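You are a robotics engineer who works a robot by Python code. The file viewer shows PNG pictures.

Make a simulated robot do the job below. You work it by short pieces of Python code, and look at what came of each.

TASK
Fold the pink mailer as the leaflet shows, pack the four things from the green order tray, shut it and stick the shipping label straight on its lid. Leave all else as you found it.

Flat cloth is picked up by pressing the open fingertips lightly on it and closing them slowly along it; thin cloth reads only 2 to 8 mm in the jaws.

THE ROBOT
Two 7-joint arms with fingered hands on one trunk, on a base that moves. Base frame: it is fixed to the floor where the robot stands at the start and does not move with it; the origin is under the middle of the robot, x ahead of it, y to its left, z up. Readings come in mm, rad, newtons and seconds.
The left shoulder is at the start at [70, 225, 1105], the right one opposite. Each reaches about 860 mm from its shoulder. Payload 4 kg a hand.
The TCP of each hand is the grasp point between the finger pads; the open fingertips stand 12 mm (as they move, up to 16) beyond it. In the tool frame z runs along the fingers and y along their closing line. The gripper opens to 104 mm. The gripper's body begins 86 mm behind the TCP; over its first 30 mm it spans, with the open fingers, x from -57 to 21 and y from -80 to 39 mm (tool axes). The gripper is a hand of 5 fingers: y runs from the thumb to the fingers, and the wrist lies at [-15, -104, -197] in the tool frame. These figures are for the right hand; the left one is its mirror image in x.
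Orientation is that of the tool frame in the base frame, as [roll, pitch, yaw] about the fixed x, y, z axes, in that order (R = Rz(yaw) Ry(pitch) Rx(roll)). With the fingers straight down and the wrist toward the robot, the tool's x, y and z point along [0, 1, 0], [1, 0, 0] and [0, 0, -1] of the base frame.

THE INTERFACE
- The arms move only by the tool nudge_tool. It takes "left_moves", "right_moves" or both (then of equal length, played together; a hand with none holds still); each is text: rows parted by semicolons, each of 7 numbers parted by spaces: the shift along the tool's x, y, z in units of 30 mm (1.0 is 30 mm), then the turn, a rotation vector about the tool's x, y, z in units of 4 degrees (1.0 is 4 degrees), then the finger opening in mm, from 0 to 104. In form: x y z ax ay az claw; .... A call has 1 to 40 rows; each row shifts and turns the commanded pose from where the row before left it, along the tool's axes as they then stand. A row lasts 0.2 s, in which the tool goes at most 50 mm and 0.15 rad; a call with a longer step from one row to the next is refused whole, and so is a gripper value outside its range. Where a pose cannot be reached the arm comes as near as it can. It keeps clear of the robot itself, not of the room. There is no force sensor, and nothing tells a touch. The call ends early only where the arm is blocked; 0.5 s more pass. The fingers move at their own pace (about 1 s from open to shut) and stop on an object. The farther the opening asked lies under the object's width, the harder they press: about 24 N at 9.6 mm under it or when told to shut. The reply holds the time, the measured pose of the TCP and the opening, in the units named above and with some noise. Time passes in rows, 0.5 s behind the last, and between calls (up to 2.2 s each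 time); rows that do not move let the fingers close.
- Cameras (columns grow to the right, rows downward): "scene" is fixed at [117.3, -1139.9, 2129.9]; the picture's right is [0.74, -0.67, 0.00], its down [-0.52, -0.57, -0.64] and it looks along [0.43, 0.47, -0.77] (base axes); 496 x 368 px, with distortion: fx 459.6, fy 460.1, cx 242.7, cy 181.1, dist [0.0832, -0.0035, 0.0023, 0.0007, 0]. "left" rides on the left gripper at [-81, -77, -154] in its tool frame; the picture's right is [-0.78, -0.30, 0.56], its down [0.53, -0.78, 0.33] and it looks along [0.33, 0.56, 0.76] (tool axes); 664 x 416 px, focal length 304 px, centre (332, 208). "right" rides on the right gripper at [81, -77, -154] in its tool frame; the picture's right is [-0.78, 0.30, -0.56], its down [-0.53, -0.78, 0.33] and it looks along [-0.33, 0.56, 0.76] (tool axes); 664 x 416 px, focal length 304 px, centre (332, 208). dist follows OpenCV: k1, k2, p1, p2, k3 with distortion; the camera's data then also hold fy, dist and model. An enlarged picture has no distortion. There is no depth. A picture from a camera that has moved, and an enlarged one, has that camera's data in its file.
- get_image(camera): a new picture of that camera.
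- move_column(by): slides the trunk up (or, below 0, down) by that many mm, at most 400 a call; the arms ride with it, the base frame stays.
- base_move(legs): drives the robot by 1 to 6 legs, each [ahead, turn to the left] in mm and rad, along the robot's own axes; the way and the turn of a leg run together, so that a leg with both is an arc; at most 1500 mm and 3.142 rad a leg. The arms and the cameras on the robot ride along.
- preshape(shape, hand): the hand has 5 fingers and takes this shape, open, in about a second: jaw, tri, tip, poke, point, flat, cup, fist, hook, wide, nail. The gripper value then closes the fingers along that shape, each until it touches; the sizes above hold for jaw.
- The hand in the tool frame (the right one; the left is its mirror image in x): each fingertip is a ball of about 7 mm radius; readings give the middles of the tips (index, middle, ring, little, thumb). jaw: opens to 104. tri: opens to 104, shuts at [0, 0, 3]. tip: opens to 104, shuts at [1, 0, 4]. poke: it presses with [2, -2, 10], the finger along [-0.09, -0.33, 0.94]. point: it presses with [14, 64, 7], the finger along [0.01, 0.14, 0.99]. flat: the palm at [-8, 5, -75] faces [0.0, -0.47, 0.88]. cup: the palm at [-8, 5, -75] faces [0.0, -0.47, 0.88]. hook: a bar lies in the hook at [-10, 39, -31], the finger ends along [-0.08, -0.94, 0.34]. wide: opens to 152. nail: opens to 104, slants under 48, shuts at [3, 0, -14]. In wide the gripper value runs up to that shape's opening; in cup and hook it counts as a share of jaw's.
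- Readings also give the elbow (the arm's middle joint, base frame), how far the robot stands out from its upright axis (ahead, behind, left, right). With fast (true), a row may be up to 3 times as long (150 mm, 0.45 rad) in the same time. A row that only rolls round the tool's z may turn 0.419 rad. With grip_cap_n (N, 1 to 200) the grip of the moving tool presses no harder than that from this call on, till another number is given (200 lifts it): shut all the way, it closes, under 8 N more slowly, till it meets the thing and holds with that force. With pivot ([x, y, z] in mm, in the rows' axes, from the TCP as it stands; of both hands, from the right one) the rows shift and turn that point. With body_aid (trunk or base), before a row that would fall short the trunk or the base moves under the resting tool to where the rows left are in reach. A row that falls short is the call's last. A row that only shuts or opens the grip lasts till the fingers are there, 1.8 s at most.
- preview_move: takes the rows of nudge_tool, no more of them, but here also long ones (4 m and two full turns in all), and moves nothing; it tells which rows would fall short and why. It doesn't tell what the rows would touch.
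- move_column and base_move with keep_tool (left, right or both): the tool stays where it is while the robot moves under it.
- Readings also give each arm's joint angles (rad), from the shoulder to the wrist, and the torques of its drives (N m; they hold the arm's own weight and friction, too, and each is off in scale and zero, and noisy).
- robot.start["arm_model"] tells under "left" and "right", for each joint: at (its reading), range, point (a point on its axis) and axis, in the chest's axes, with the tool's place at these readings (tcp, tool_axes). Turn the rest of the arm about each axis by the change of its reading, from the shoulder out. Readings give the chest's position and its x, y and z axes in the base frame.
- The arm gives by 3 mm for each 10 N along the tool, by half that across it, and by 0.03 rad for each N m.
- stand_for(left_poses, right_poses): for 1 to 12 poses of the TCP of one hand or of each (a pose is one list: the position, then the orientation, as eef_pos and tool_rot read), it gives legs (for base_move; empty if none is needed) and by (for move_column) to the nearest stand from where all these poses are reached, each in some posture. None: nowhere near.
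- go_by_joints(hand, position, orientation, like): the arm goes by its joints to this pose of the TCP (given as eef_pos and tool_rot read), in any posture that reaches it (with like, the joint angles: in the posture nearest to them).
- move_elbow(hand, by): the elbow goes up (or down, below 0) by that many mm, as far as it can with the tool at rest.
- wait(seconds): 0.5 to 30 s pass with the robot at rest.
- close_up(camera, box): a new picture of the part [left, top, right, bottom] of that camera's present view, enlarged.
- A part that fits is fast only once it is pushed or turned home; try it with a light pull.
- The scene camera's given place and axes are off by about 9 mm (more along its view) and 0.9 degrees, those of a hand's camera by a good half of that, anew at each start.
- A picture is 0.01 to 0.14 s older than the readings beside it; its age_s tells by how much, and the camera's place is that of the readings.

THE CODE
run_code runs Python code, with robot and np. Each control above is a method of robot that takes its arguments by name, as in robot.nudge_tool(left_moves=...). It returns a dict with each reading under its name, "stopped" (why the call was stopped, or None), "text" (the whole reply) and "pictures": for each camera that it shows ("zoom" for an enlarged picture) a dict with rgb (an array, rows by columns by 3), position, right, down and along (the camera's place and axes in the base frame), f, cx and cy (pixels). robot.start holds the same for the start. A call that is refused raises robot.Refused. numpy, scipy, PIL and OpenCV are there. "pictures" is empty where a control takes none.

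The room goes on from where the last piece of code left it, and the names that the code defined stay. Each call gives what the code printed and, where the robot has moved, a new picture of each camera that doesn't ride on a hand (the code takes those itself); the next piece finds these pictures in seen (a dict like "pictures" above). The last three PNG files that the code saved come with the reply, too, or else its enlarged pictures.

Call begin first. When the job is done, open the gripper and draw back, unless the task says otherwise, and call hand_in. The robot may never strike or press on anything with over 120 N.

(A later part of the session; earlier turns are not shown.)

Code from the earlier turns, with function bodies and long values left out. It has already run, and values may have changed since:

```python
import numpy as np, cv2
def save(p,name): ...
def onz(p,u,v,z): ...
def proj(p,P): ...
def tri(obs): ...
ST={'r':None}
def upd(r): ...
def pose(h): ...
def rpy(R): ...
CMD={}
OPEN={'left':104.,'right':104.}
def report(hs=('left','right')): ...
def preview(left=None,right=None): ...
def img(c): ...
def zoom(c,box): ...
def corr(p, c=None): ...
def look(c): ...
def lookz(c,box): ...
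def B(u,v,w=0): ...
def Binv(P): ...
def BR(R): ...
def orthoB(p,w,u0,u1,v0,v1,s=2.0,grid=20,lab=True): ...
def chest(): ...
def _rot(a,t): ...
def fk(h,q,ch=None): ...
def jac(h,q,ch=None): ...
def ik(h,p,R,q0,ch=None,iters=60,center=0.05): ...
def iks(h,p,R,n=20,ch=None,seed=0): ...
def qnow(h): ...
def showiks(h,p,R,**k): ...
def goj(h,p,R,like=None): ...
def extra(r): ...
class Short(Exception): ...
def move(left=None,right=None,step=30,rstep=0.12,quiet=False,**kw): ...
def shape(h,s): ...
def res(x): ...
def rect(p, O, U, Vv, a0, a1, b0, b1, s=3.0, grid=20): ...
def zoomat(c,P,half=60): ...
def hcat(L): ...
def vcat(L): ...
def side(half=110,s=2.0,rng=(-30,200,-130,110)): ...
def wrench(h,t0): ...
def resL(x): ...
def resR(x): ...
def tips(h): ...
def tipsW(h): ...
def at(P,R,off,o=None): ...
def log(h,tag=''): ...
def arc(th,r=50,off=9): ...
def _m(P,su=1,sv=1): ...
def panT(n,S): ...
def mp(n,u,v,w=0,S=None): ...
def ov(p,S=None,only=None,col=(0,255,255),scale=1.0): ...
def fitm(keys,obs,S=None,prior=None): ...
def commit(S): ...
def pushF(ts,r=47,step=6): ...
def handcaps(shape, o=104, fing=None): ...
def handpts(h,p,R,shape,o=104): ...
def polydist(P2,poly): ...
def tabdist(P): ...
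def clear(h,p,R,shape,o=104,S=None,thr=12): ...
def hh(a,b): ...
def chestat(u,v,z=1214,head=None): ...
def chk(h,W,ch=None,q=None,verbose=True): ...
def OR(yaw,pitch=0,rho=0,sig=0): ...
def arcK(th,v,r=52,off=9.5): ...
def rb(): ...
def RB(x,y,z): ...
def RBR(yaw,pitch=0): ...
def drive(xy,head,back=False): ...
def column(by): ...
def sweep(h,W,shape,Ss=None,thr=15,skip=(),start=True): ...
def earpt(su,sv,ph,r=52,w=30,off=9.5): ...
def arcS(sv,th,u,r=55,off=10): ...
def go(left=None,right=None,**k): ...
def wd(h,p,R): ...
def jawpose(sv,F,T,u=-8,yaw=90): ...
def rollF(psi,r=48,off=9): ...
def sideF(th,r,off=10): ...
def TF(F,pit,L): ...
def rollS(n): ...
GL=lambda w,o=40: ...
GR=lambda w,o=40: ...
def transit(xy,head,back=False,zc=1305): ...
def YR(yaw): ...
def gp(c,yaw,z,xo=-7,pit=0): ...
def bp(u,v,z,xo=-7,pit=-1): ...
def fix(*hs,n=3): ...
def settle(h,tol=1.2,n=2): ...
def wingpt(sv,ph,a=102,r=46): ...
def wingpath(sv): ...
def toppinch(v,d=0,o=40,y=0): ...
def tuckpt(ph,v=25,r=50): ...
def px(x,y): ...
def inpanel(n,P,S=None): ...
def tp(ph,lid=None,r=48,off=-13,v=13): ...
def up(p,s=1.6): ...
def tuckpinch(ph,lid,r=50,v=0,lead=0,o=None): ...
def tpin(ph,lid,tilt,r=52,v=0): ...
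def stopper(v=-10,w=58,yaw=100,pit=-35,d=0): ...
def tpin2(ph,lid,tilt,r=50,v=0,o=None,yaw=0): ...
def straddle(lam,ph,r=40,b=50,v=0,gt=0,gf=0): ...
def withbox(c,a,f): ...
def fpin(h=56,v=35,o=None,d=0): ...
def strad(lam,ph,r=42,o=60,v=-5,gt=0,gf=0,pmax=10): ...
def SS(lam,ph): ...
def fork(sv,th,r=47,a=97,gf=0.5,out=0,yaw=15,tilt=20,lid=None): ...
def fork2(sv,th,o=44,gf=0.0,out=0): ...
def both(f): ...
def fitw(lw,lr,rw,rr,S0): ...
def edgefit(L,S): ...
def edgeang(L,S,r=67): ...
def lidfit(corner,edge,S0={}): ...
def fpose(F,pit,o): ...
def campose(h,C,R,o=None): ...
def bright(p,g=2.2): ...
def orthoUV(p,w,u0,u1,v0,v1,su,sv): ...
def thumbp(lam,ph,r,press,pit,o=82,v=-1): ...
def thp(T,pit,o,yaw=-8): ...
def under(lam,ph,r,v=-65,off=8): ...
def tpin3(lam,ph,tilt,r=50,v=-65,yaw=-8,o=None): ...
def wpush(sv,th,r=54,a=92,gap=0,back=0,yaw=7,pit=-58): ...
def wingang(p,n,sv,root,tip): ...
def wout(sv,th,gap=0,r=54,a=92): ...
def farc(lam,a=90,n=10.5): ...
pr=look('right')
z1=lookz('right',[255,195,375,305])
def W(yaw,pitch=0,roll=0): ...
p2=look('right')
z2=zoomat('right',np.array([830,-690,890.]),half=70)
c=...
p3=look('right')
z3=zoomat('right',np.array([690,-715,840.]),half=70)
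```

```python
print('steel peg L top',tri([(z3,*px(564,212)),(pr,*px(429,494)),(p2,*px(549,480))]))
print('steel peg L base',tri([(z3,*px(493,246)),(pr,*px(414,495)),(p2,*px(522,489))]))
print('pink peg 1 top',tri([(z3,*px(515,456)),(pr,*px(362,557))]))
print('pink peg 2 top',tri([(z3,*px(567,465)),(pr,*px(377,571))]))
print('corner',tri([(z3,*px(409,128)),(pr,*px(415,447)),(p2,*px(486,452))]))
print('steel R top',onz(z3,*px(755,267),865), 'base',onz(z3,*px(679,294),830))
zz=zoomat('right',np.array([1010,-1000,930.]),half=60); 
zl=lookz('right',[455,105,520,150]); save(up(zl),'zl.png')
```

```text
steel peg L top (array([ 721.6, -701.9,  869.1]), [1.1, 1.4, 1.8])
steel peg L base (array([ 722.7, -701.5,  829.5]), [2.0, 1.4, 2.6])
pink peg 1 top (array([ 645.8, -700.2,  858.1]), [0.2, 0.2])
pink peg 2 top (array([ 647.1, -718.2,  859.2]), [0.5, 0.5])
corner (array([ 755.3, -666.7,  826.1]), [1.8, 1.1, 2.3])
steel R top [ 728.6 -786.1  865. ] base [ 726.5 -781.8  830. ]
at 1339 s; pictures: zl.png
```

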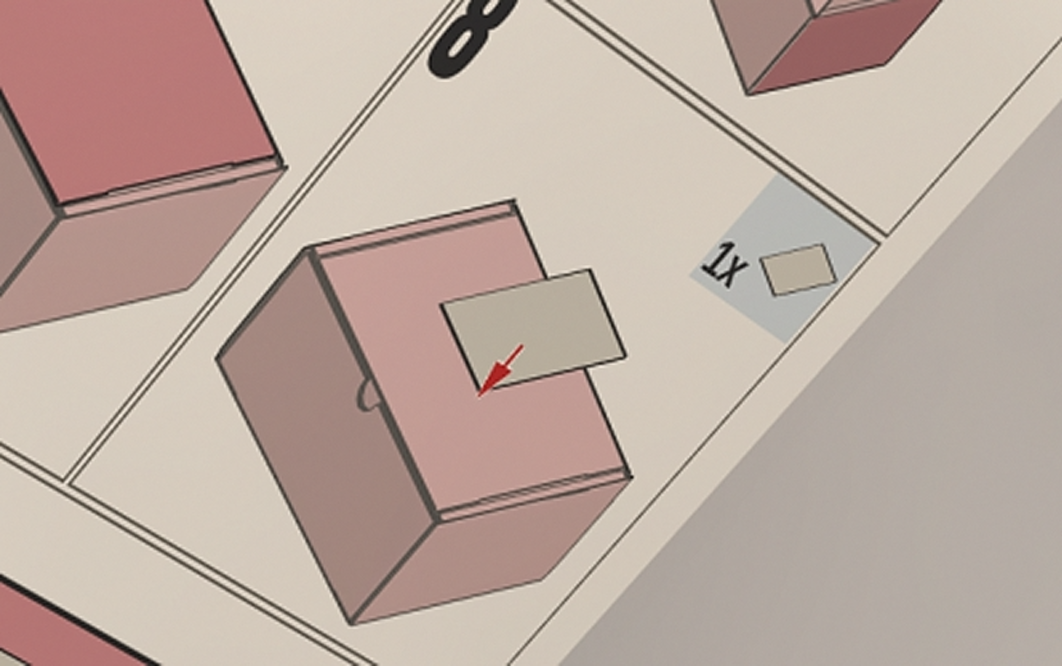

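```python
Rg=W(2.5,-55)
print(preview(right=[((680,-640,1040),W(-5,-30)),((720,-690,990),Rg),((760,-695,900),Rg),((785,-695,895),Rg)]))
print(preview(left=[((660,-300,1100),W(-30,-25)),campose('left',(590,-350,1010),W(-60,-50))]))
print(qnow('left'),qnow('right'))
for o in (30,0):
    print(np.round(handpts('right',np.zeros(3),np.eye(3),'tri',o)[0] if isinstance(handpts('right',np.zeros(3),np.eye(3),'tri',o),tuple) else 0))
print(handpts('right',np.zeros(3),np.eye(3),'tri',30))
```

```text
every row is in reach
right fingertips at the last pose, as now bent (base frame): [[820.0, -683.0, 942.0], [822.0, -700.0, 941.0], [736.0, -721.0, 922.0], [731.0, -732.0, 924.0], [753.0, -695.0, 846.0]]
every row is in reach
left fingertips at the last pose, as now bent (base frame): [[753.0, -480.0, 996.0], [767.0, -471.0, 996.0], [781.0, -460.0, 999.0], [790.0, -446.0, 1009.0], [733.0, -434.0, 939.0]]
[ 1.3  1.1 -1.   2.3  1.2 -1.4  0.8] [ 1.2  0.7 -1.4  2.4  0.7 -2.   1.9]
[[  -3.  -52. -112.]
 [  -2.  -44. -109.]
 [  -1.  -37. -105.]
 [   1.  -29. -102.]
 [   2.  -21.  -99.]
 [   3.  -13.  -95.]
 [   4.   -6.  -92.]
 [   6.    2.  -88.]
 [   7.   10.  -85.]
 [   8.   18.  -82.]
 [  10.   25.  -78.]
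 [  11.   33.  -75.]
 [ -12.  -52. -112.]
 [ -12.  -44. -109.]
 [ -12.  -36. -105.]
 [ -11.  -28. -102.]
 [ -11.  -20.  -99.]
 [ -11.  -12.  -95.]
 [ -10.   -5.  -92.]
 [ -10.    3.  -88.]
 [ -10.   11.  -85.]
 [ -10.   19.  -82.]
 [  -9.   27.  -78.]
 [  -9.   35.  -75.]
 [ -20.  -52. -112.]
 [ -21.  -44. -109.]
 [ -22.  -37. -105.]
 [ -22.  -29. -102.]
 [ -23.  -22.  -99.]
 [ -23.  -14.  -96.]
 [ -24.   -7.  -92.]
 [ -25.    1.  -89.]
 [ -25.    8.  -86.]
 [ -26.   16.  -83.]
 [ -26.   23.  -79.]
 [ -27.   31.  -76.]
 [ -28.  -52. -112.]
 [ -30.  -44. -109.]
 [ -31.  -37. -106.]
 [ -33.  -30. -102.]
 [ -34.  -22.  -99.]
 [ -36.  -14.  -96.]
 [ -38.   -7.  -93.]
 [ -39.    0.  -90.]
 [ -41.    8.  -86.]
 [ -42.   16.  -83.]
 [ -44.   23.  -80.]
 [ -15.  -58. -136.]
 [ -15.  -63. -143.]
 [ -15.  -68. -150.]
 [ -15.  -73. -156.]
 [ -15.  -78. -163.]
 [ -15.  -84. -170.]
 [ -15.  -89. -177.]
 [ -15.  -94. -183.]
 [ -15.  -99. -190.]
 [ -15. -104. -197.]
 [  81.  -77. -154.]
 [  84.  -83. -162.]
 [  88.  -89. -170.]
 [  70.  -85. -170.]
 [  61.  -84. -169.]
 [  53.  -82. -167.]
 [  44.  -81. -166.]
 [  36.  -79. -164.]
 [  27.  -78. -163.]
 [  19.  -76. -161.]
 [  10.  -75. -160.]]
[[  -3.  -52. -112.]
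 [  -2.  -44. -109.]
 [  -1.  -37. -105.]
 [   1.  -29. -102.]
 [   2.  -21.  -99.]
 [   3.  -13.  -95.]
 [   4.   -6.  -92.]
 [   6.    2.  -88.]
 [   7.   10.  -85.]
 [   8.   18.  -82.]
 [  10.   25.  -78.]
 [  11.   33.  -75.]
 [ -12.  -52. -112.]
 [ -12.  -44. -109.]
 [ -12.  -36. -105.]
 [ -11.  -28. -102.]
 [ -11.  -20.  -99.]
 [ -11.  -12.  -95.]
 [ -10.   -5.  -92.]
 [ -10.    3.  -88.]
 [ -10.   11.  -85.]
 [ -10.   19.  -82.]
 [  -9.   27.  -78.]
 [  -9.   35.  -75.]
 [ -20.  -52. -112.]
 [ -21.  -44. -109.]
 [ -22.  -37. -105.]
 [ -22.  -29. -102.]
 [ -23.  -22.  -99.]
 [ -23.  -14.  -96.]
 [ -24.   -7.  -92.]
 [ -25.    1.  -89.]
 [ -25.    8.  -86.]
 [ -26.   16.  -83.]
 [ -26.   23.  -79.]
 [ -27.   31.  -76.]
 [ -28.  -52. -112.]
 [ -30.  -44. -109.]
 [ -31.  -37. -106.]
 [ -33.  -30. -102.]
 [ -34.  -22.  -99.]
 [ -36.  -14.  -96.]
 [ -38.   -7.  -93.]
 [ -39.    0.  -90.]
 [ -41.    8.  -86.]
 [ -42.   16.  -83.]
 [ -44.   23.  -80.]
 [ -15.  -58. -136.]
 [ -15.  -63. -143.]
 [ -15.  -68. -150.]
 [ -15.  -73. -156.]
 [ -15.  -78. -163.]
 [ -15.  -84. -170.]
 [ -15.  -89. -177.]
 [ -15.  -94. -183.]
 [ -15.  -99. -190.]
 [ -15. -104. -197.]
 [  81.  -77. -154.]
 [  84.  -83. -162.]
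 [  88.  -89. -170.]
 [  70.  -85. -170.]
 [  61.  -84. -169.]
 [  53.  -82. -167.]
 [  44.  -81. -166.]
 [  36.  -79. -164.]
 [  27.  -78. -163.]
 [  19.  -76. -161.]
 [  10.  -75. -160.]]
(array([[  -3.3,  -52. , -112. ],
       [  -2. ,  -44.3, -108.6],
       [  -0.7,  -36.5, -105.3],
       [   0.6,  -28.8, -101.9],
       [   1.9,  -21.1,  -98.5],
       [   3.2,  -13.4,  -95.2],
       [   4.5,   -5.6,  -91.8],
       [   5.8,    2.1,  -88.5],
       [   7.1,    9.8,  -85.1],
       [   8.4,   17.5,  -81.7],
       [   9.7,   25.3,  -78.4],
       [  11. ,   33. ,  -75. ],
       [ -12.3,  -52. , -112. ],
       [ -12. ,  -44.1, -108.6],
       [ -11.7,  -36.2, -105.3],
       [ -11.4,  -28.3, -101.9],
       [ -11.1,  -20.4,  -98.5],
       [ -10.8,  -12.5,  -95.2],
       [ -10.5,   -4.5,  -91.8],
       [ -10.2,    3.4,  -88.5],
       [  -9.9,   11.3,  -85.1],
       [  -9.6,   19.2,  -81.7],
       [  -9.3,   27.1,  -78.4],
       [  -9. ,   35. ,  -75. ],
       [ -20.4,  -52. , -112. ],
       [ -21. ,  -44.5, -108.7],
       [ -21.6,  -36.9, -105.5],
       [ -22.2,  -29.4, -102.2],
       [ -22.8,  -21.8,  -98.9],
       [ -23.4,  -14.3,  -95.6],
       [ -24. ,   -6.7,  -92.4],
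       [ -24.6,    0.8,  -89.1],
       [ -25.2,    8.4,  -85.8],
       [ -25.8,   15.9,  -82.5],
       [ -26.4,   23.5,  -79.3],
       [ -27. ,   31. ,  -76. ],
       [ -28.1,  -52. , -112. ],
       [ -29.6,  -44.5, -108.8],
       [ -31.2,  -37. , -105.6],
       [ -32.8,  -29.5, -102.4],
       [ -34.4,  -22. ,  -99.2],
       [ -36. ,  -14.5,  -96. ],
       [ -37.6,   -7. ,  -92.8],
       [ -39.2,    0.5,  -89.6],
       [ -40.8,    8. ,  -86.4],
       [ -42.4,   15.5,  -83.2],
       [ -44. ,   23. ,  -80. ],
       [ -15. ,  -58. , -136. ],
       [ -15. ,  -63.1, -142.8],
       [ -15. ,  -68.2, -149.6],
       [ -15. ,  -73.3, -156.3],
       [ -15. ,  -78.4, -163.1],
       [ -15. ,  -83.6, -169.9],
       [ -15. ,  -88.7, -176.7],
       [ -15. ,  -93.8, -183.4],
       [ -15. ,  -98.9, -190.2],
       [ -15. , -104. , -197. ],
       [  81. ,  -77. , -154. ],
       [  84.5,  -83. , -162. ],
       [  88. ,  -89. , -170. ],
       [  70. ,  -85. , -170. ],
       [  61.4,  -83.6, -168.6],
       [  52.9,  -82.1, -167.1],
       [  44.3,  -80.7, -165.7],
       [  35.7,  -79.3, -164.3],
       [  27.1,  -77.9, -162.9],
       [  18.6,  -76.4, -161.4],
       [  10. ,  -75. , -160. ]]), array([13, 13, 13, 13, 13, 13, 13, 13, 13, 13, 13, 13, 13, 13, 13, 13, 13, 13, 13, 13, 13, 13, 13, 13, 13, 13, 13, 13, 13, 13, 13, 13, 13, 13, 13, 13, 13, 13,
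       13, 13, 13, 13, 13, 13, 13, 13, 13, 37, 37, 37, 37, 37, 37, 37, 37, 37, 37, 22, 22, 22, 12, 12, 12, 12, 12, 12, 12, 12]), array(['palm', 'palm', 'palm', 'palm', 'palm', 'palm', 'palm', 'palm', 'palm', 'palm', 'palm', 'palm', 'palm', 'palm', 'palm', 'palm', 'palm', 'palm', 'palm',
       'palm', 'palm', 'palm', 'palm', 'palm', 'palm', 'palm', 'palm', 'palm', 'palm', 'palm', 'palm', 'palm', 'palm', 'palm', 'palm', 'palm', 'palm', 'palm',
       'palm', 'palm', 'palm', 'palm', 'palm', 'palm', 'palm', 'palm', 'palm', 'wrist', 'wrist', 'wrist', 'wrist', 'wrist', 'wrist', 'wrist', 'wrist', 'wrist',
       'wrist', 'cam', 'cam', 'cam', 'bracket', 'bracket', 'bracket', 'bracket', 'bracket', 'bracket', 'bracket', 'bracket'], dtype='<U7'))
at 1341 s; pictures: scene
```

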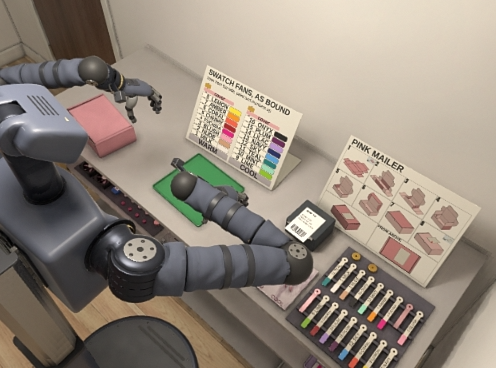

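```python
go(right=[((680,-640,1040),W(-5,-30),60),((730,-695,980),Rg,34)])
go(left=[((660,-300,1100),W(-30,-25)),campose('left',(590,-370,1010),W(-60,-50))])
pl=look('left'); save(up(pl),'l.png')
zl=zoomat('left',np.array([720,-695,930.]),half=90); save(up(zl),'zl.png')
pr=look('right'); save(up(pr),'r.png')
print(tips('right'))
```

```text
right at [ 729.4 -693.7  979.2] err [-0.6  1.3 -0.8] roterr [ 0.1 -0.1 -0.1] open 35.8
left at [ 746.8 -474.8  972. ] err [ 2.9 -0.3  2. ] roterr [ 0.2 -0.4 -0.2] open 58.8
[[  8.6  24.2   4.4]
 [ -9.1  24.9   3.7]
 [-25.   -6.9 -54.5]
 [-37.   -8.3 -61.8]
 [  0.2 -25.8   3.4]]
at 1348 s; pictures: scene, l.png, zl.png, r.png
```

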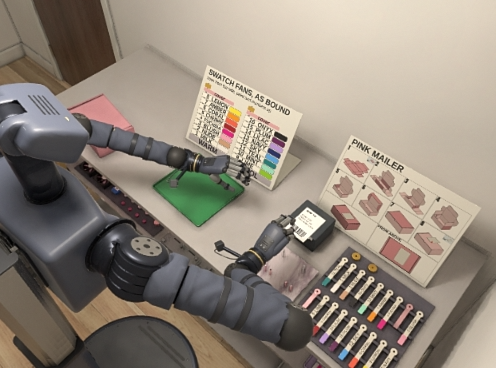

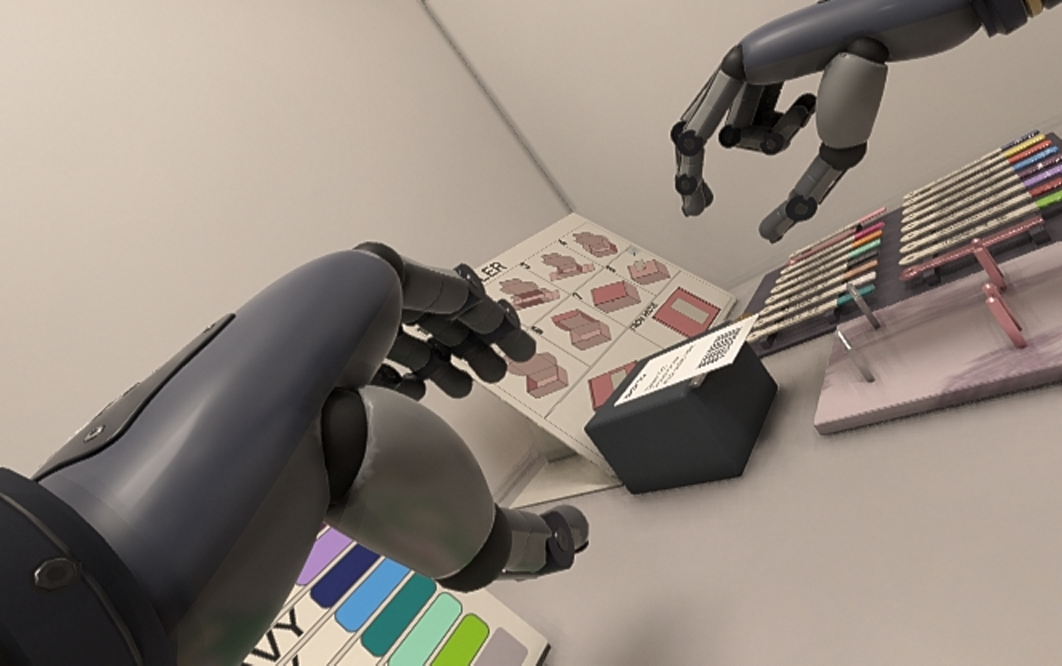

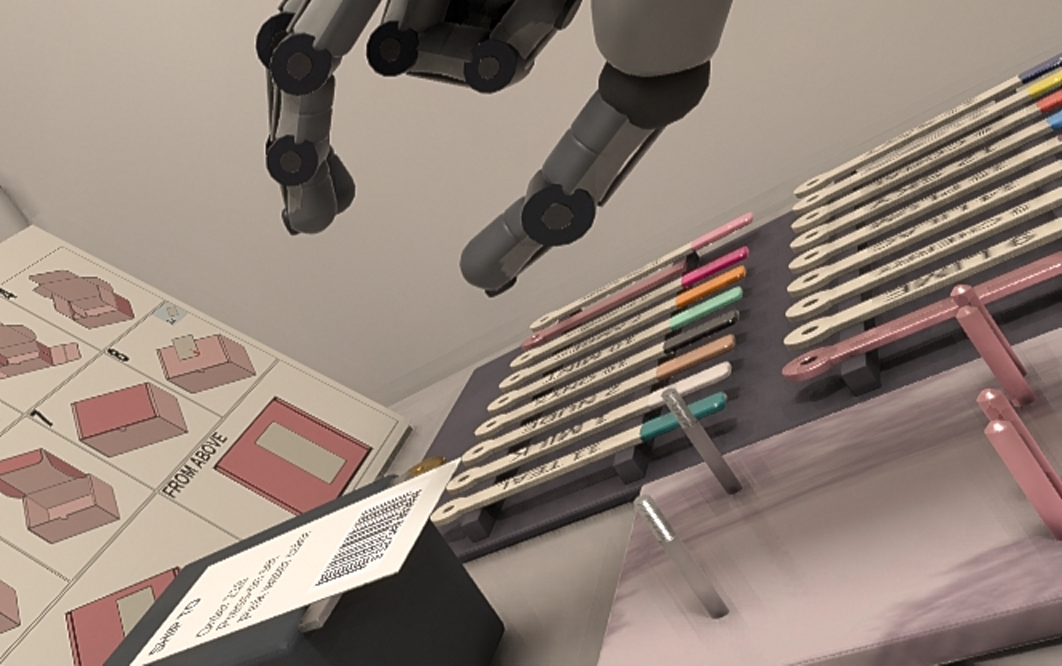

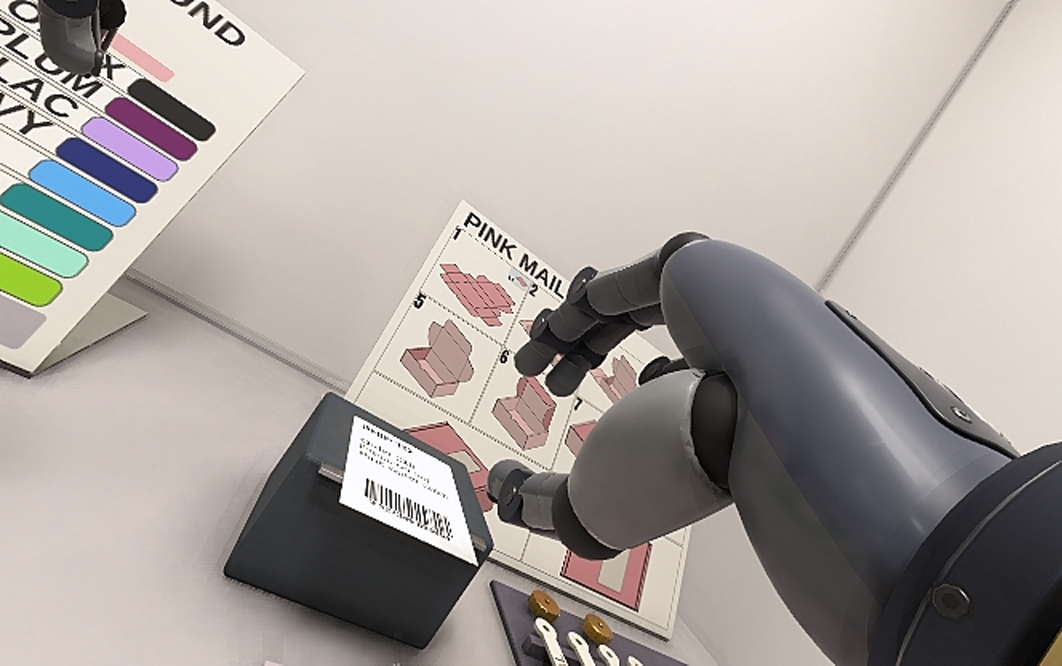

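```python
def projN(p,P):
    P=np.asarray(P,float); d=P-np.array(p['position'])
    zc=d@np.array(p['along']); 
    return p['cx']+p['f']*(d@np.array(p['right']))/zc, p['cy']+p['f']*(d@np.array(p['down']))/zc
print(proj(zl,np.array([720,-695,930.])),projN(zl,np.array([720,-695,930.])))
def planeview(p,O,ea,eb,a0,a1,b0,b1,s=4,grid=20,g=1.3):
    a=np.arange(a0,a1,1/s); b=np.arange(b1,b0,-1/s); A,Bb=np.meshgrid(a,b)
    P=np.array(O,float)+A[...,None]*np.array(ea,float)+Bb[...,None]*np.array(eb,float)
    U,V=projN(p,P)
    im=cv2.remap(bright(p,g),U.astype(np.float32),V.astype(np.float32),cv2.INTER_CUBIC)
    im=np.ascontiguousarray(im); o=im.copy()
    for x in np.arange(np.ceil(a0/grid)*grid,a1,grid):
        c=int(round((x-a0)*s)); cv2.line(o,(c,0),(c,im.shape[0]),(0,160,255),1); cv2.putText(im,str(int(x)),(c+2,12),0,0.4,(0,0,255),1);cv2.putText(o,str(int(x)),(c+2,12),0,0.4,(0,0,255),1)
    for y in np.arange(np.ceil(b0/grid)*grid,b1,grid):
        r=int(round((b1-y)*s)); cv2.line(o,(0,r),(im.shape[1],r),(0,160,255),1); cv2.putText(im,str(int(y)),(2,r-2),0,0.4,(0,0,255),1);cv2.putText(o,str(int(y)),(2,r-2),0,0.4,(0,0,255),1)
    return cv2.addWeighted(im,0.65,o,0.35,0)
zl=zoomat('left',np.array([720,-695,940.]),half=120)
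im=planeview(zl,(0,-695,0),(1,0,0),(0,0,1),620,860,820,1030)
for t in tipsW('right'):
    cv2.circle(im,(int((t[0]-620)*4),int((1030-t[2])*4)),30,(255,0,0),1)
save(im,'side.png')
```

```text
[332.8 208.6] (np.float64(332.8482299116862), np.float64(208.59640889373435))
at 1348 s; pictures: side.png
```

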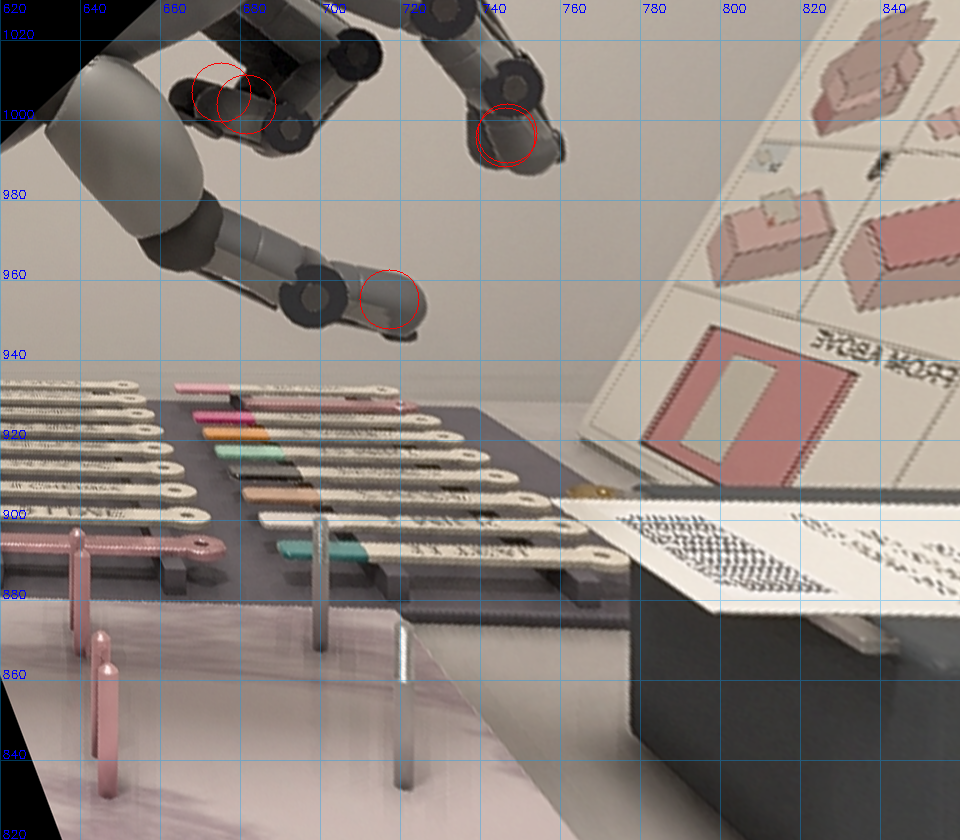

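```python
def mid(M,R,o=None): return (np.array(M,float)-R@np.array([0,0,3.5]),R,o)
def sidev(y=-695):
    zl=zoomat('left',np.array([775,-695,895.]),half=70)
    im=planeview(zl,(0,y,0),(1,0,0),(0,0,1),700,850,850,950,s=6,grid=10)
    for t in tipsW('right')[[0,1,4]]:
        cv2.circle(im,(int((t[0]-700)*6),int((950-t[2])*6)),45,(255,0,0),1)
    save(im,'side.png')
    zr=zoomat('right',np.array([790,-695,895.]),half=50); save(up(zr),'zr.png')
    print(np.round(tipsW('right')[[0,1,4]],1))
    return zl,zr
go(right=[mid((760,-686,940),Rg,18),mid((763,-686,910),Rg,18)],step=15)
go(right=[mid((765,-688,896),Rg,18)],step=6)
zl,zr=sidev(-688)
```

```text
right at [ 759.8 -684.8  915. ] err [-0.3  1.3  3. ] roterr [ 0.1 -0.3 -0.1] open 16.4
right at [ 763.  -687.1  898.5] err [0.9 1.  0.5] roterr [ 0.1 -0.3 -0.2] open 16.5
[[ 774.6 -677.2  909.4]
 [ 776.2 -695.5  909.2]
 [ 755.2 -687.3  882.7]]
at 1351 s; pictures: scene, side.png, zr.png
```

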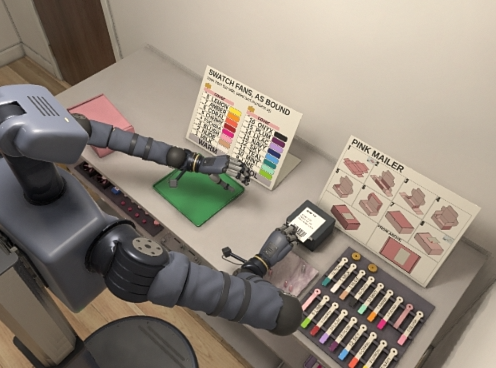

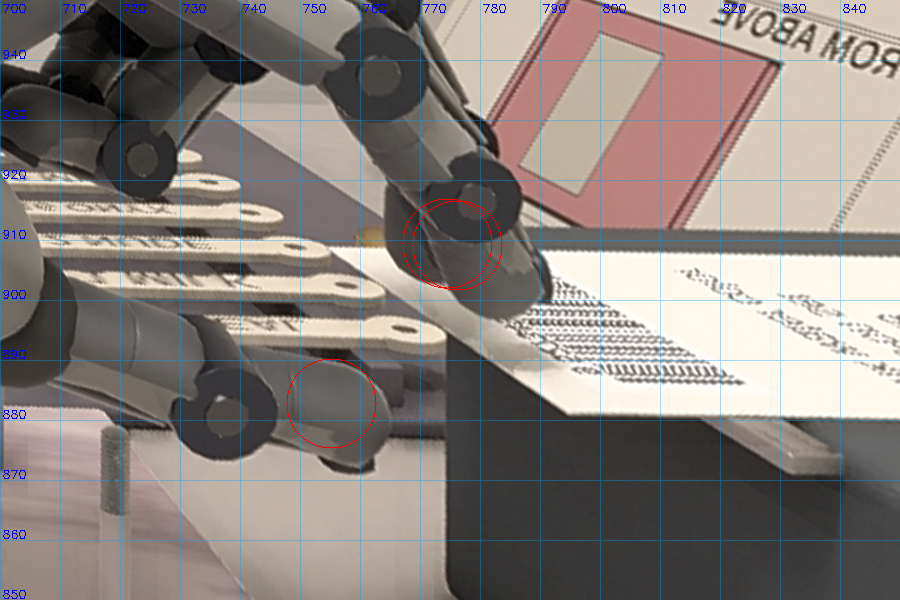

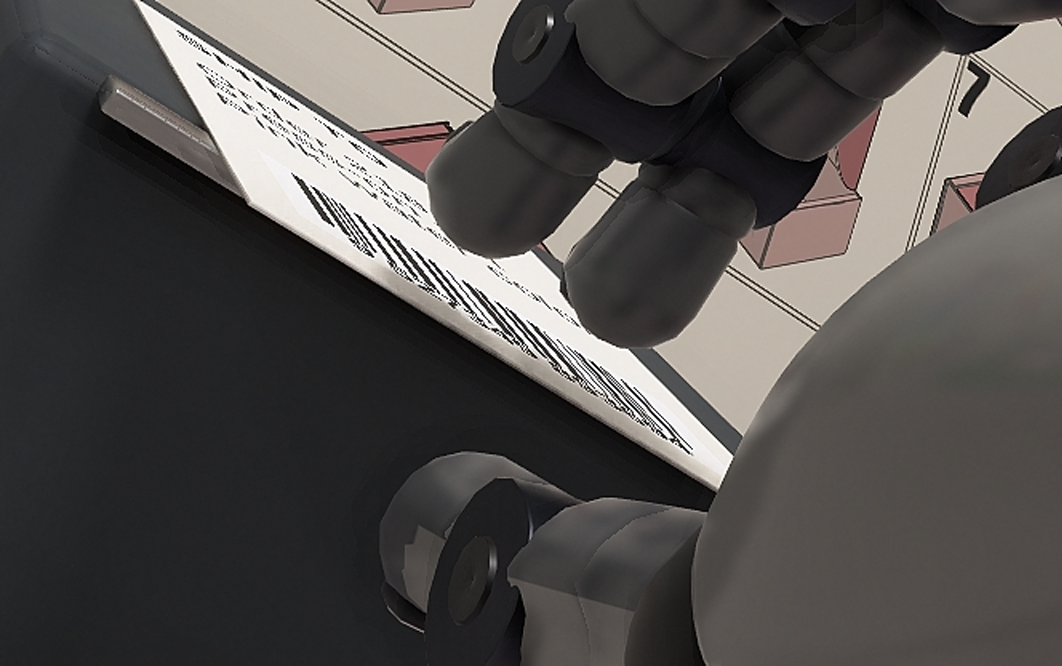

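```python
go(right=[mid((772,-693,894.5),Rg,18),mid((789.5,-695,894),Rg,18)],step=5)
zl,zr=sidev(-695)
```

```text
right at [ 785.2 -693.8  895.9] err [-1.4  1.3 -0.1] roterr [ 0.1 -0.3 -0.2] open 16.5
[[ 796.8 -683.9  906.8]
 [ 798.4 -702.2  906.6]
 [ 777.4 -694.   880.1]]
at 1353 s; pictures: scene, side.png, zr.png
```

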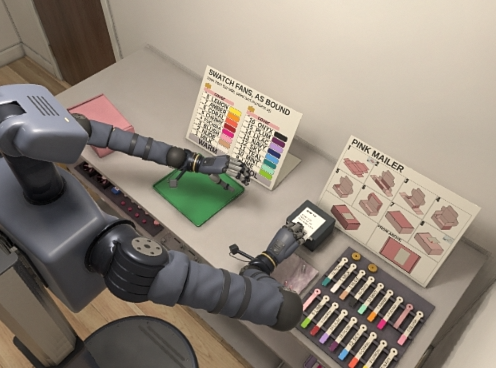

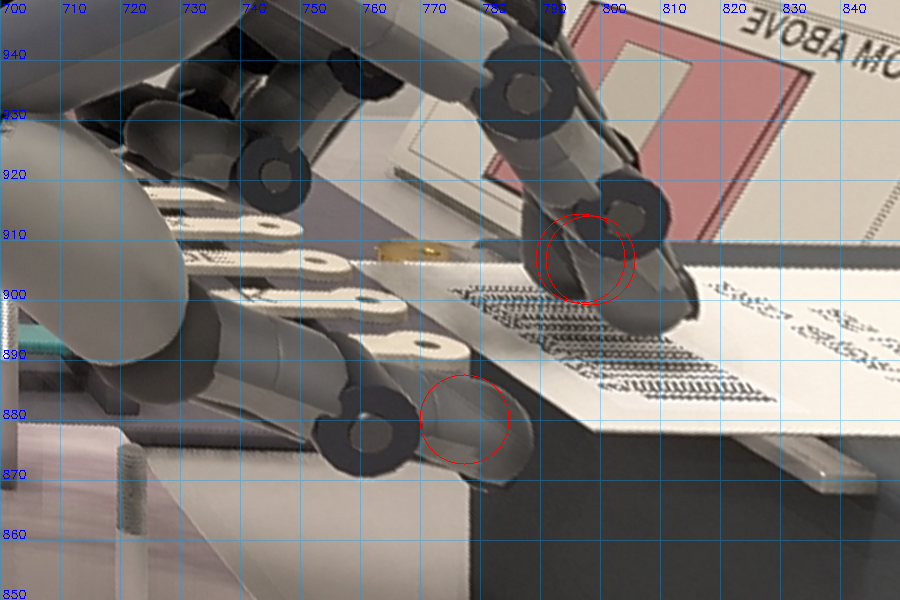

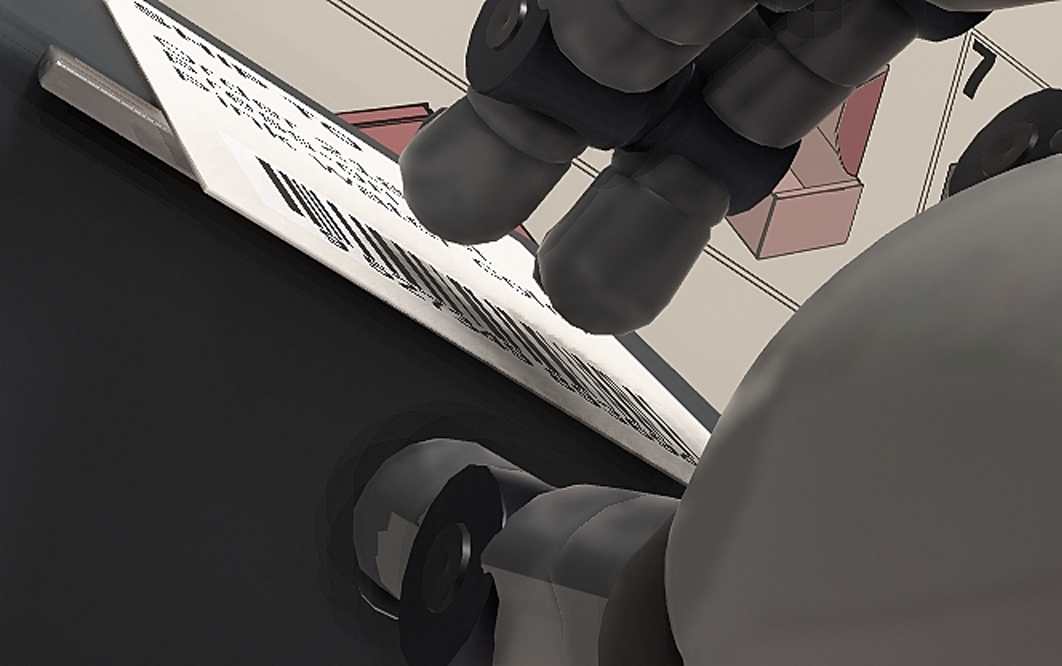

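```python
go(right=[mid((792.5,-695.5,894.3),Rg,18)],step=5)
def grip(h,os,**kw):
    rows=';'.join('0 0 0 0 0 0 %g'%o for o in os)
    r=robot.nudge_tool(**{h+'_moves':rows},**kw); upd(r); OPEN[h]=os[-1]
    print(r['stopped'],pose(h)[0]-CMD[h][0]); return r
print(OPEN)
r=grip('right',[13,13,9,9,5,5,0,0,0,0],grip_cap_n=8)
print(tips('right'))
zl,zr=sidev(-695)
print([ (k,v) for k,v in r.items() if 'open' in k or 'grip' in k])
```

```text
right at [ 790.  -694.6  895.5] err [ 0.4  1.  -0.8] roterr [ 0.1 -0.3 -0.1] open 16.5
{'left': 60.0, 'right': 18.0}
None [-0.6  1.1  0.4]
[[  8.3   9.2   3. ]
 [ -8.8  10.5   2.8]
 [-25.3  -5.7 -64.2]
 [-37.5  -6.4 -70.2]
 [  0.6  -7.1   0.6]]
[[ 796.4 -685.9  902.6]
 [ 797.6 -703.   903.7]
 [ 785.4 -694.   890.5]]
[('left_opening', 58.8), ('right_opening', 9.2)]
at 1356 s; pictures: scene, side.png, zr.png
```

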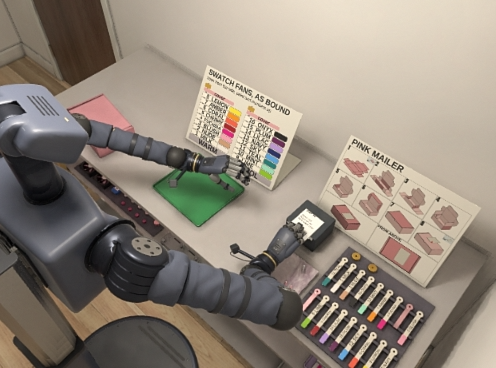

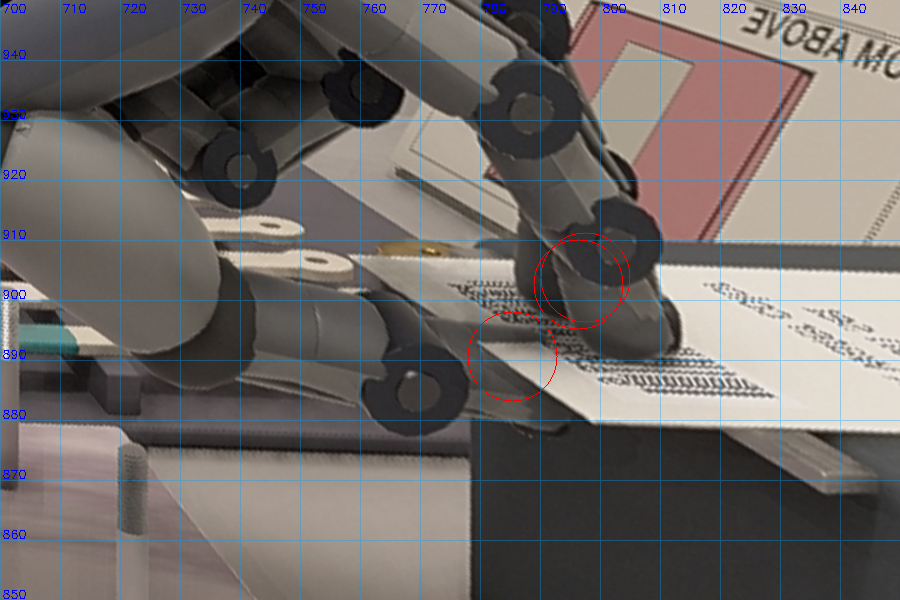

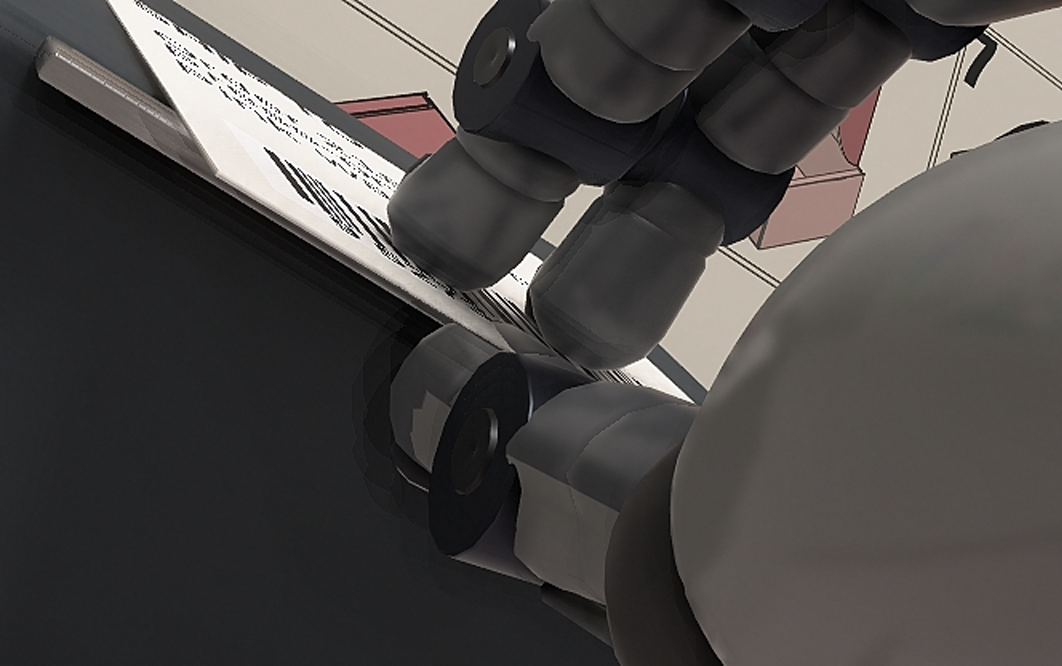

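```python
go(right=[mid((789,-695.5,906),Rg,0)],step=3)
print(tips('right'), ST['r']['right_opening'])
zl=zoomat('left',np.array([820,-695,900.]),half=80); save(up(zl),'zl.png')
zr=zoomat('right',np.array([810,-695,900.]),half=65); save(up(zr),'zr.png')
```

```text
right at [ 786.2 -694.3  907.8] err [ 0.1  1.3 -0.2] roterr [ 0.  -0.3 -0.2] open 7.2
[[  7.9   8.7   3.5]
 [ -9.5   9.    3. ]
 [-25.   -4.1 -65.9]
 [-37.7  -5.1 -70.5]
 [  1.1  -6.1   1.1]] 7.2
at 1358 s; pictures: scene, zl.png, zr.png
```

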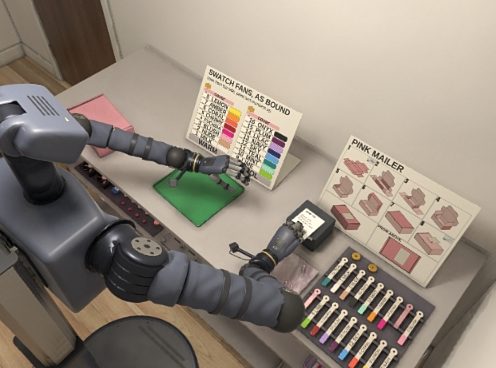

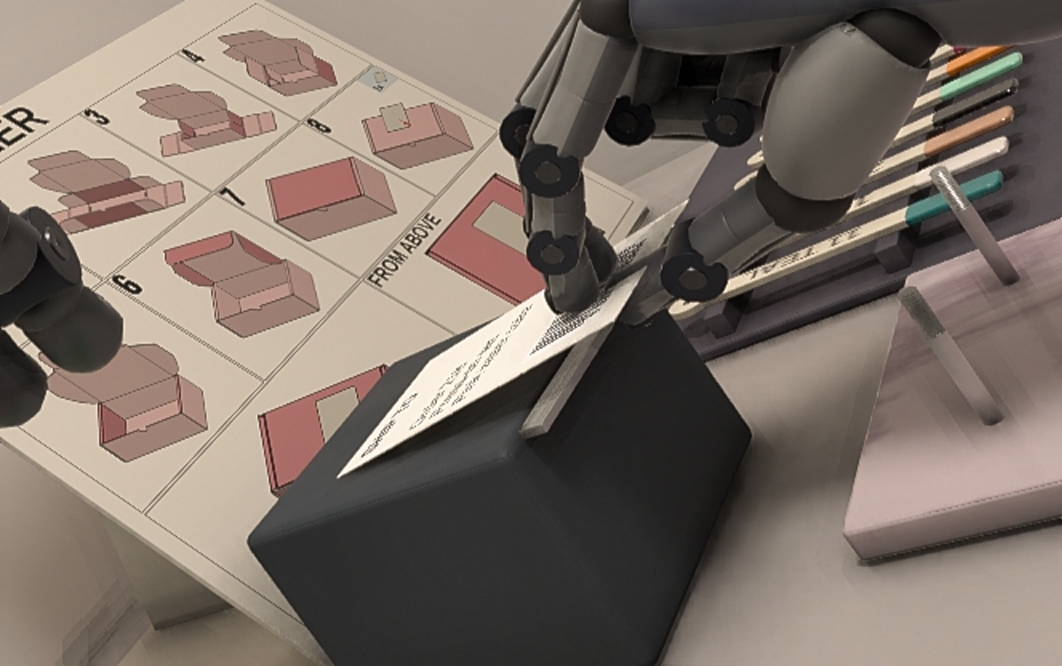

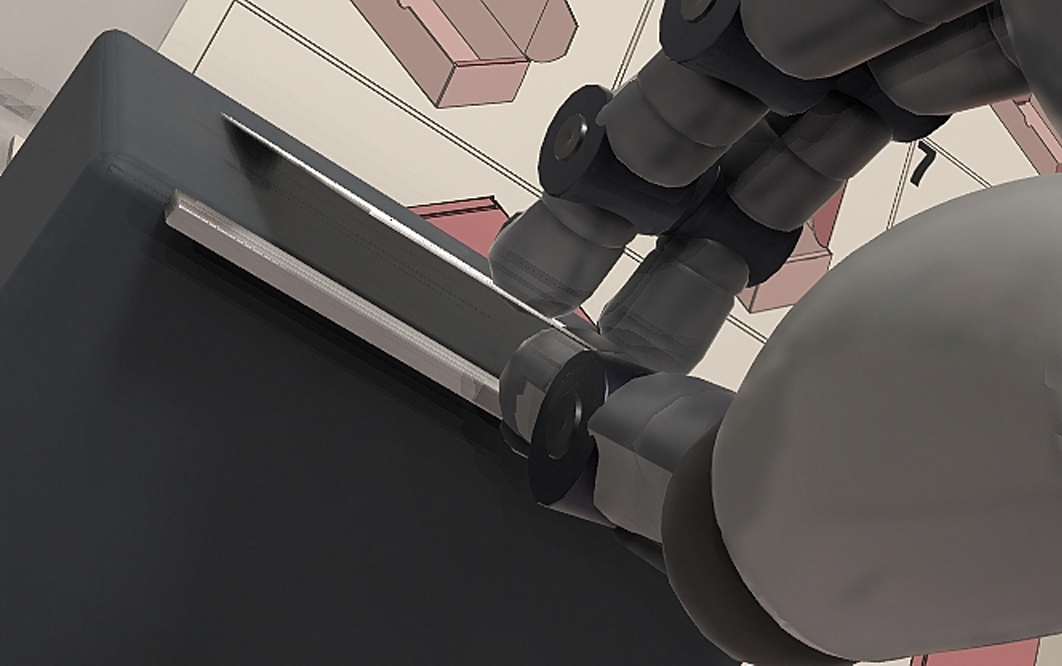

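```python
go(right=[mid((791,-695.5,925),Rg,0),mid((796,-695.5,945),Rg,0)],step=4)
print(tips('right'), ST['r']['right_opening'])
zl=zoomat('left',np.array([820,-695,925.]),half=80); save(up(zl),'zl.png')
zr=zoomat('right',np.array([820,-695,925.]),half=75); save(up(zr),'zr.png')
```

```text
right at [ 792.8 -693.3  947. ] err [-0.3  2.3 -0. ] roterr [ 0.  -0.2 -0.2] open 3.3
[[  8.9   7.    2.9]
 [ -8.6   6.1   3.2]
 [-25.   -4.1 -65.9]
 [-37.7  -5.1 -70.5]
 [  1.8  -5.6   1.9]] 3.3
at 1361 s; pictures: scene, zl.png, zr.png
```

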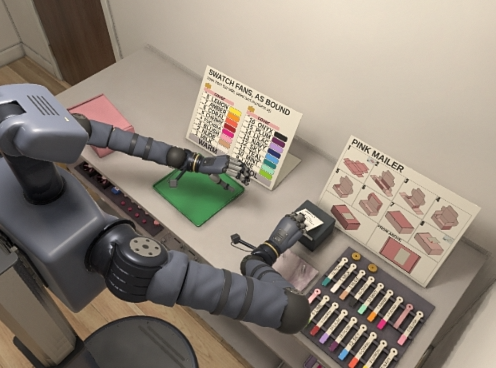

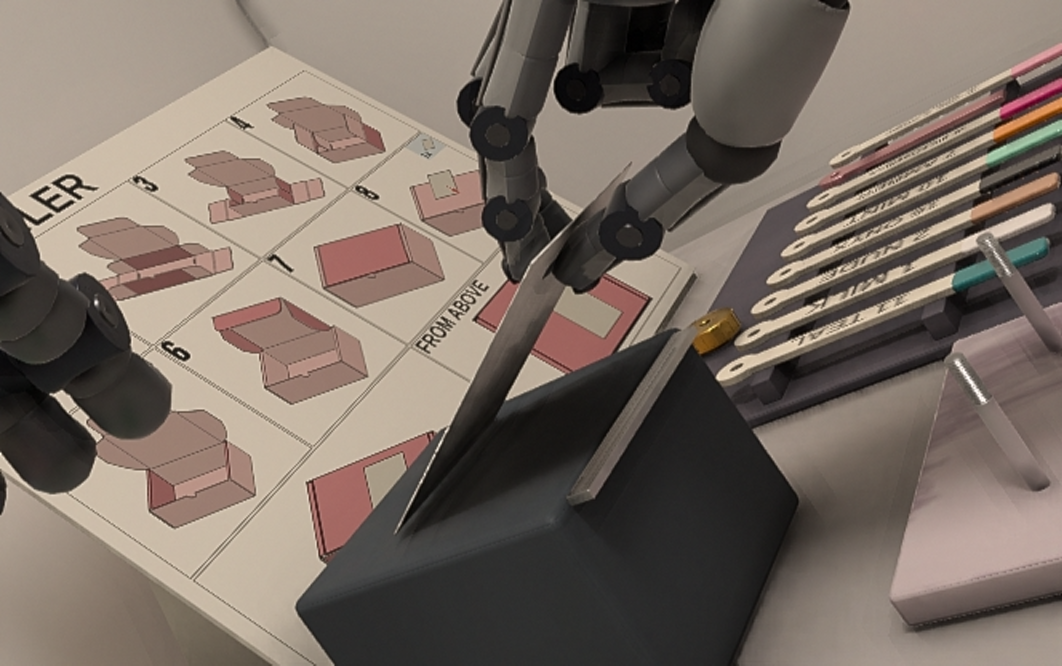

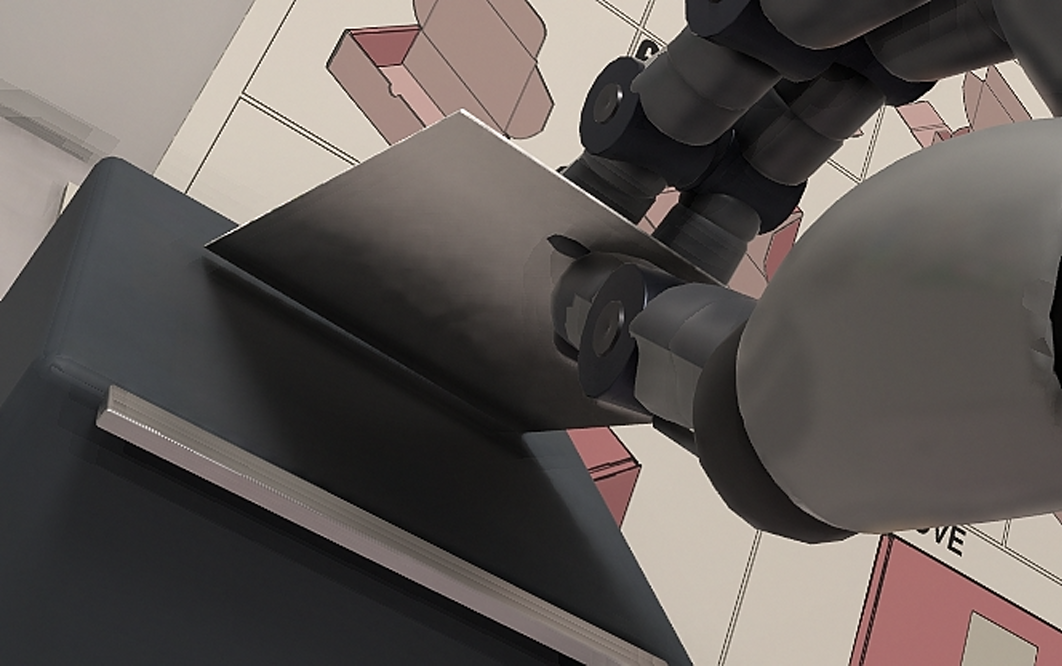

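```python
go(right=[mid((796,-695.5,965),Rg,0),mid((790,-695.5,1000),Rg,0)],step=5)
print(tips('right'), ST['r']['right_opening'])
zl=zoomat('left',np.array([820,-695,970.]),half=80); save(up(zl),'zl.png')
zr=zoomat('right',np.array([820,-695,975.]),half=75); save(up(zr),'zr.png')
PR0=pose('right')
robot.wait(seconds=4)
zr2=zoomat('right',np.array([820,-695,975.]),half=75); save(up(zr2),'zr2.png')
```

```text
right at [ 784.9 -694.9 1002.6] err [-2.2  0.7  0.6] roterr [ 0.  -0.  -0.3] open 3.3
[[  8.9   7.    2.9]
 [ -8.6   6.1   3.2]
 [-25.   -4.1 -65.9]
 [-37.7  -5.1 -70.5]
 [  1.8  -5.6   1.9]] 3.3
at 1367 s; pictures: scene, zl.png, zr.png, zr2.png
```

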